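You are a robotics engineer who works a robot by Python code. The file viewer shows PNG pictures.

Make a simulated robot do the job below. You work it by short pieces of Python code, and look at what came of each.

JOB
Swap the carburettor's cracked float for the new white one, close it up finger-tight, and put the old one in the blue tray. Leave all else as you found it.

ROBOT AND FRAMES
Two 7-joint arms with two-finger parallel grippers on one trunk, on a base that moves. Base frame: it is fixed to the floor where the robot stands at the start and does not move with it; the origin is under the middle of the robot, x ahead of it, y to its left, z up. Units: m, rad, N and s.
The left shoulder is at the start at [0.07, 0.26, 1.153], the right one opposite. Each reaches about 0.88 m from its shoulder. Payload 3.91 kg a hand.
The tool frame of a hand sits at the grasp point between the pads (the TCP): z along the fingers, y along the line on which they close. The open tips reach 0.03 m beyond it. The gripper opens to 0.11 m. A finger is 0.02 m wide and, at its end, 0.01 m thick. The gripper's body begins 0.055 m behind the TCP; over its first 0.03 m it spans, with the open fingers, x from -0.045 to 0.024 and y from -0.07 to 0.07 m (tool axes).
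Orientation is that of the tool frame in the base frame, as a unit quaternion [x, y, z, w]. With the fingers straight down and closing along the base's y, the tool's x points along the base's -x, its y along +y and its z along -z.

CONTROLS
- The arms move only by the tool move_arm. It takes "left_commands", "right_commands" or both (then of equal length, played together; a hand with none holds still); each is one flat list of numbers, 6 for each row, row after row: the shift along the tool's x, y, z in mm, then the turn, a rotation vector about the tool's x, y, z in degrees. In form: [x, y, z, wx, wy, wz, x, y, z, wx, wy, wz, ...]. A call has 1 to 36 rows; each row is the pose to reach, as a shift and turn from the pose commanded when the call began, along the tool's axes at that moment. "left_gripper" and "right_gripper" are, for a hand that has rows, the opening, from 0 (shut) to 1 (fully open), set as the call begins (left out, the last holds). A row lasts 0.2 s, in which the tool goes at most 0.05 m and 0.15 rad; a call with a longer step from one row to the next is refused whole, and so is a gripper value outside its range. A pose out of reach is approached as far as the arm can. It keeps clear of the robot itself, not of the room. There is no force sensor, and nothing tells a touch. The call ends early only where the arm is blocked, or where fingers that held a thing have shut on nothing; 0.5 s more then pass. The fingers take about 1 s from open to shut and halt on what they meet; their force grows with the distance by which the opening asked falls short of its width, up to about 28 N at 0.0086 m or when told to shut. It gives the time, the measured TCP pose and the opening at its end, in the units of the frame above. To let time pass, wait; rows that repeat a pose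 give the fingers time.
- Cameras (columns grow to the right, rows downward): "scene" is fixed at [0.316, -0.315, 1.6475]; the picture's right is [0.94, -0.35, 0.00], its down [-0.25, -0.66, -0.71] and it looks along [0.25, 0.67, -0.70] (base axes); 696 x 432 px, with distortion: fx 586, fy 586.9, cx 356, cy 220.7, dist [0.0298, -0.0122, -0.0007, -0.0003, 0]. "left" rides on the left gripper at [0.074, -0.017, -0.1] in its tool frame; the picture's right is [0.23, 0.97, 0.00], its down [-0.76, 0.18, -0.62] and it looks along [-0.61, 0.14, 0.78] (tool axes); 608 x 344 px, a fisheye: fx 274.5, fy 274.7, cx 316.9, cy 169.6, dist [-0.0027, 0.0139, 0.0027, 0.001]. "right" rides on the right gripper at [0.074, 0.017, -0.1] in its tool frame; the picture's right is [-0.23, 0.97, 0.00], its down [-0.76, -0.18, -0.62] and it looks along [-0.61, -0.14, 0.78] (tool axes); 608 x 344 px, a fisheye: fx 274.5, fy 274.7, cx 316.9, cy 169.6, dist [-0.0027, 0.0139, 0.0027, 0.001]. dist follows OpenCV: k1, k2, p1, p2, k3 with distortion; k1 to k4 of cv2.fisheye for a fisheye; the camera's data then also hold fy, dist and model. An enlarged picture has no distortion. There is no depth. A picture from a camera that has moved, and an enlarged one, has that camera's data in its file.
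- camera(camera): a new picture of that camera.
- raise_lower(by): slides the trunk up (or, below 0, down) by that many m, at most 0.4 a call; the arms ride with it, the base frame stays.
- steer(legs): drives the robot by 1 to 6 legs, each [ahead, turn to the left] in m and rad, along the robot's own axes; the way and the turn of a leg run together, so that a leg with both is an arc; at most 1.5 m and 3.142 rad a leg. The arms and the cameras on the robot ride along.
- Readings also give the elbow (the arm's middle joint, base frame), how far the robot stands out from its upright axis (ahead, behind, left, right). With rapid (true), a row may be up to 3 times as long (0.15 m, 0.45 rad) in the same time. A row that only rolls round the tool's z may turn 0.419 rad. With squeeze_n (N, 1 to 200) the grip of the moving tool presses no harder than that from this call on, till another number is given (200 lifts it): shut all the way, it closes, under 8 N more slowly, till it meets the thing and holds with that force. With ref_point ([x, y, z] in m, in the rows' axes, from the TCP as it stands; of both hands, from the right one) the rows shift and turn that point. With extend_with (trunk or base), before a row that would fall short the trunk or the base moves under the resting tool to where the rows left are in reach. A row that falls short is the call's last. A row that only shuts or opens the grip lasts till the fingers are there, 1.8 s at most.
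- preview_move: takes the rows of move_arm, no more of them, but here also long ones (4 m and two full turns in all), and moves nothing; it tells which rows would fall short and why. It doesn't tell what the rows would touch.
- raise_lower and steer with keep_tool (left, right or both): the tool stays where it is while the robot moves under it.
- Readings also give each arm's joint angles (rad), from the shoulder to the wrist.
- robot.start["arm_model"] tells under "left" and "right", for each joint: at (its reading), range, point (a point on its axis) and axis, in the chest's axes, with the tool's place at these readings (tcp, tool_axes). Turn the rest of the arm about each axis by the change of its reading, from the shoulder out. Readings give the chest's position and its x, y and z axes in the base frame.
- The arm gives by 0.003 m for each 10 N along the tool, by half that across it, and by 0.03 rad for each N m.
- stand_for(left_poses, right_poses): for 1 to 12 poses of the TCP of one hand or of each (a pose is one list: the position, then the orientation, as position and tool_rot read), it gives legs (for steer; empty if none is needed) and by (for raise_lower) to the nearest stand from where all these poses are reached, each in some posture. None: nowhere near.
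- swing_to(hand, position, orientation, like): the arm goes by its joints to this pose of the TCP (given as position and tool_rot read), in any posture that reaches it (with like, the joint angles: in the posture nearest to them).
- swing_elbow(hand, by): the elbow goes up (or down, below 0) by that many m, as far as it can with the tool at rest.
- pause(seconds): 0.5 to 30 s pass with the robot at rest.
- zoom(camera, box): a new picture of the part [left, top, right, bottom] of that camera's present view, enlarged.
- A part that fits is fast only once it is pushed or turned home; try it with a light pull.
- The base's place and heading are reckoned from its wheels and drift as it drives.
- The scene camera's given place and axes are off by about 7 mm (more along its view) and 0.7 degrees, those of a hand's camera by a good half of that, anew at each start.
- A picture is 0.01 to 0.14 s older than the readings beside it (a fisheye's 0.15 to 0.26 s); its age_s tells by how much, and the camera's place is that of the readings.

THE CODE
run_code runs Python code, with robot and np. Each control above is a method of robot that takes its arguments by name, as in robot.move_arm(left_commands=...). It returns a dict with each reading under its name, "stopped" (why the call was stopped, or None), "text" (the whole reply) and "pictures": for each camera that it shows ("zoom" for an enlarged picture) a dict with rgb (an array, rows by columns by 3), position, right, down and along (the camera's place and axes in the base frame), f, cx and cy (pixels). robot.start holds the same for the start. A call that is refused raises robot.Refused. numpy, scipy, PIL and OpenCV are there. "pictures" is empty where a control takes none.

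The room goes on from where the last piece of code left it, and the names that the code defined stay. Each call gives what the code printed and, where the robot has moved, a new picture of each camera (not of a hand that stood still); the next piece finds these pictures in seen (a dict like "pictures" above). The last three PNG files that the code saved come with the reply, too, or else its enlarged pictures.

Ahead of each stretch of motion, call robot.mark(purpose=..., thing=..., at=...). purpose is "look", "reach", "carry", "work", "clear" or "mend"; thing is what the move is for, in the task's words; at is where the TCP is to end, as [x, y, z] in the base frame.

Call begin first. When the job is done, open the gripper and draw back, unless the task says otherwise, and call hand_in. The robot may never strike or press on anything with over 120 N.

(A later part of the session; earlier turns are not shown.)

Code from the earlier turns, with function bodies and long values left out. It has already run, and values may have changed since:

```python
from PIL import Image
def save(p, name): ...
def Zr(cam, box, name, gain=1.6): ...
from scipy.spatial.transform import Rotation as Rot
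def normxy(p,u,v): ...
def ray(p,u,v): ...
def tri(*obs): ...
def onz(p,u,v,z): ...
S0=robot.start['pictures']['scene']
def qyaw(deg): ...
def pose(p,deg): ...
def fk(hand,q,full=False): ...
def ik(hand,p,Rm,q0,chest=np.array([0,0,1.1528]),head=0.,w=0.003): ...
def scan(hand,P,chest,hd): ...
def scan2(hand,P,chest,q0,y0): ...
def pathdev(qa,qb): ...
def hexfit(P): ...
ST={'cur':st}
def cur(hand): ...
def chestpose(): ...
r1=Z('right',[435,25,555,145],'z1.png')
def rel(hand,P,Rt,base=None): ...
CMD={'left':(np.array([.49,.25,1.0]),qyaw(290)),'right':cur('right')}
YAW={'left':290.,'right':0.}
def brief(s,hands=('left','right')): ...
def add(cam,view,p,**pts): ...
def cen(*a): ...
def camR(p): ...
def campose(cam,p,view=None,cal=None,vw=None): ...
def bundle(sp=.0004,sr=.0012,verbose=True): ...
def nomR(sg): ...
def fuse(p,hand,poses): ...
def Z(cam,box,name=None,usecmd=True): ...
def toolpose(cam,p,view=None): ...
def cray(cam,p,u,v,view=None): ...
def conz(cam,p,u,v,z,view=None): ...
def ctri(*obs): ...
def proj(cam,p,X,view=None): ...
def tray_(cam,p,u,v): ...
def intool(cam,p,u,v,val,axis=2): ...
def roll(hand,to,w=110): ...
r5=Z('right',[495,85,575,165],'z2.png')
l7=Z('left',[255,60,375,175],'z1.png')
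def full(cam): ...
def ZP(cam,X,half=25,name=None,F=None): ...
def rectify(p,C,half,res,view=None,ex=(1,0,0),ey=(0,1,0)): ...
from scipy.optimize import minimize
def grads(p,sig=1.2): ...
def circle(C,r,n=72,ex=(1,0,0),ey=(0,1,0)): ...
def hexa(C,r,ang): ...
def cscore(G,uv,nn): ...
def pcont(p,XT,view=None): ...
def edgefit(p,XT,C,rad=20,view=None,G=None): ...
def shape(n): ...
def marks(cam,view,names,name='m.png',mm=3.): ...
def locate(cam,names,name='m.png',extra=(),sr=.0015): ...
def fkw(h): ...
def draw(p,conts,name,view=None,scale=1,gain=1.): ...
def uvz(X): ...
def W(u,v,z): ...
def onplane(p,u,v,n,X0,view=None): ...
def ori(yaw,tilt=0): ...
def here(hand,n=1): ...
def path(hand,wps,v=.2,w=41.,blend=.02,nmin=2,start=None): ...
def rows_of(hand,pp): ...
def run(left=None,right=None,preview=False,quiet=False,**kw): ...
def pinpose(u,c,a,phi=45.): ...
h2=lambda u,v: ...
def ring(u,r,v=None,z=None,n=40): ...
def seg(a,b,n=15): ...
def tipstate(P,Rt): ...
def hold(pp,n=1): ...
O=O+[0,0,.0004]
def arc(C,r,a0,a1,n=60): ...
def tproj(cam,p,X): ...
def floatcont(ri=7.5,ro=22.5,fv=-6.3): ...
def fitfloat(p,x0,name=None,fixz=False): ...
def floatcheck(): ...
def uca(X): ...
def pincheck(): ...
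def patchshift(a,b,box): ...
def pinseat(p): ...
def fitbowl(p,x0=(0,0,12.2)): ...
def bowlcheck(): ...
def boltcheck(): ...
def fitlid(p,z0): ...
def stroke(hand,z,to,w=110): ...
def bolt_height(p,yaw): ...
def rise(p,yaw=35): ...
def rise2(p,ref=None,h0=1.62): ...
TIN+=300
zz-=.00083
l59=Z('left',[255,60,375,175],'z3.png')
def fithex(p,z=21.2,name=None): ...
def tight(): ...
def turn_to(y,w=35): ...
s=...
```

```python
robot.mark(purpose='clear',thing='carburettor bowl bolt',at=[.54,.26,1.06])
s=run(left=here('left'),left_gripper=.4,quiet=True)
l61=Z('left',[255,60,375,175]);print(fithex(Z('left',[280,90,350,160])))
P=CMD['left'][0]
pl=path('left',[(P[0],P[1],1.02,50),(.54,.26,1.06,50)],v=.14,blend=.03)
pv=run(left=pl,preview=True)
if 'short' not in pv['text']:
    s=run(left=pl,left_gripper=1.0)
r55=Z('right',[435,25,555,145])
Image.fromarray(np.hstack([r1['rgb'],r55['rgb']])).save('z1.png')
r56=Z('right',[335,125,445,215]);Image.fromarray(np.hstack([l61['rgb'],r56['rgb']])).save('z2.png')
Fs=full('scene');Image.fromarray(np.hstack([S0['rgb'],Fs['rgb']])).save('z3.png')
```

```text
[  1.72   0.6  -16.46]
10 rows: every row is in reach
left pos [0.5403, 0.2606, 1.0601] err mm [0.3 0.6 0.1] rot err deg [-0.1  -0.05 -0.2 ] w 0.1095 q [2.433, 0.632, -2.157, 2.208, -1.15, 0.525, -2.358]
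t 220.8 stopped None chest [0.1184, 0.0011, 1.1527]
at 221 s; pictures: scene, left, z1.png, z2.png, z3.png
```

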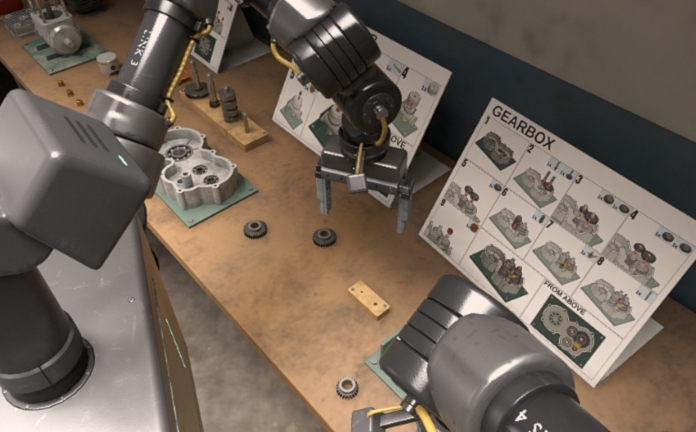

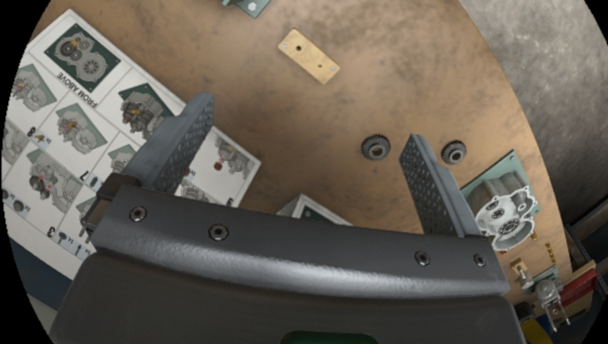

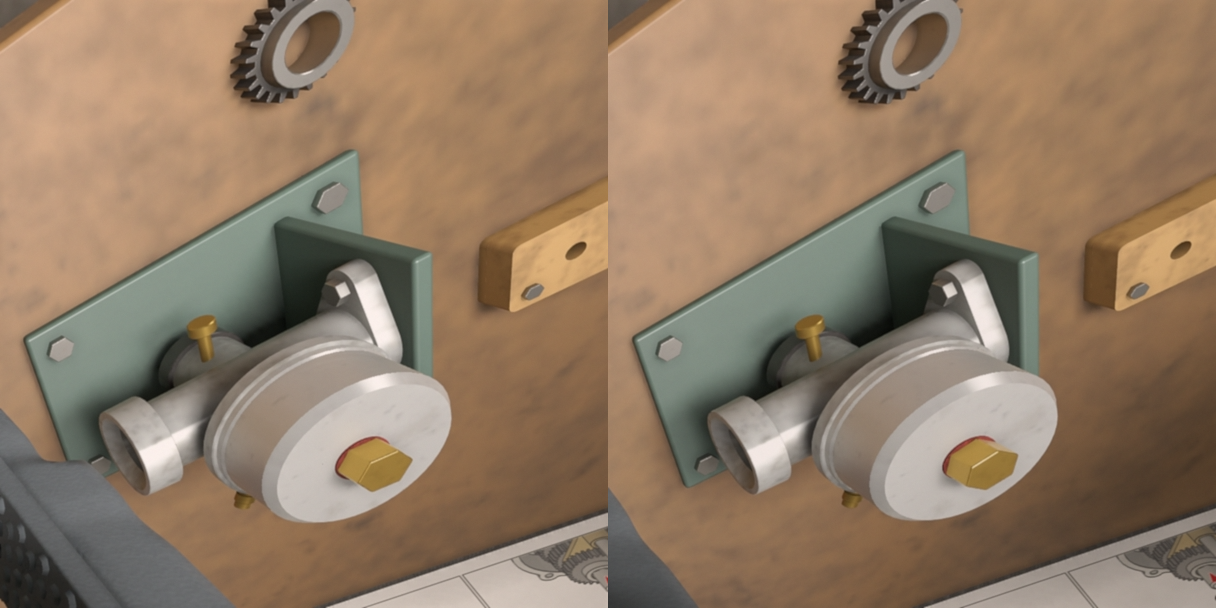

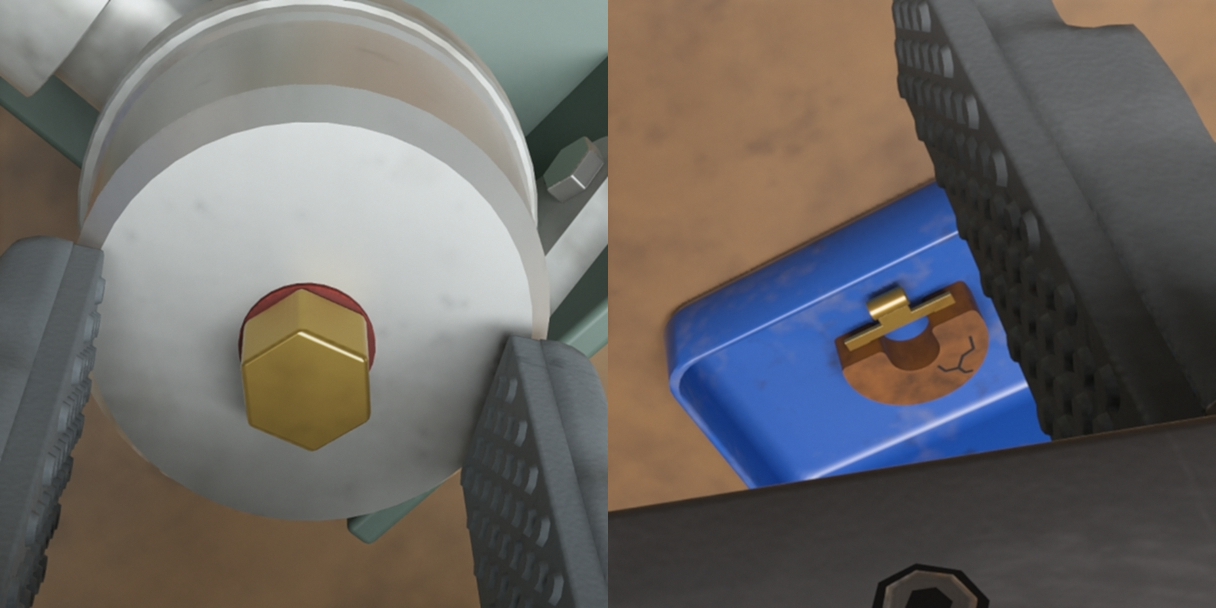

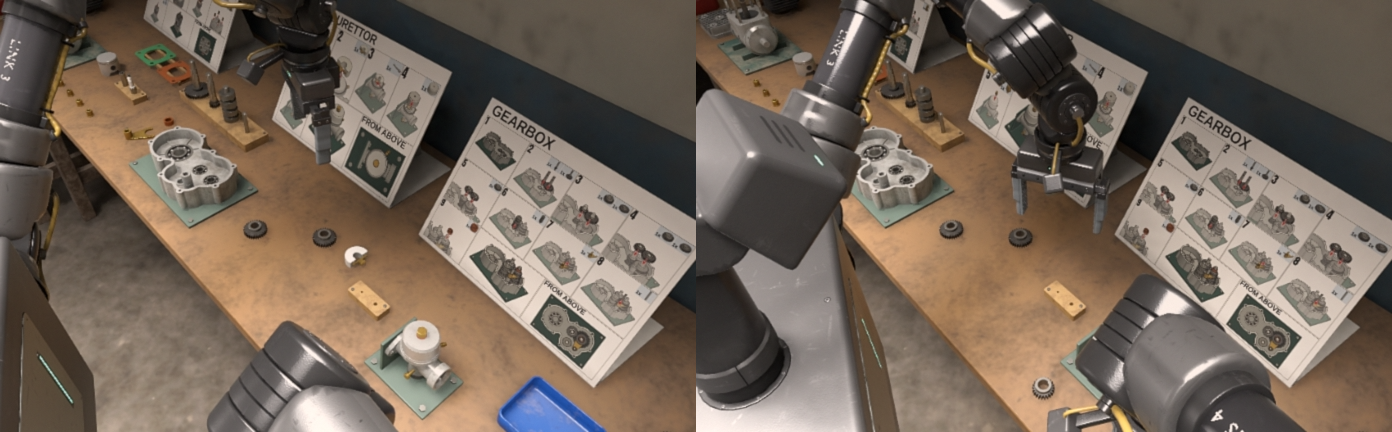

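Request:
hand_in()

```text
Handed in.
```

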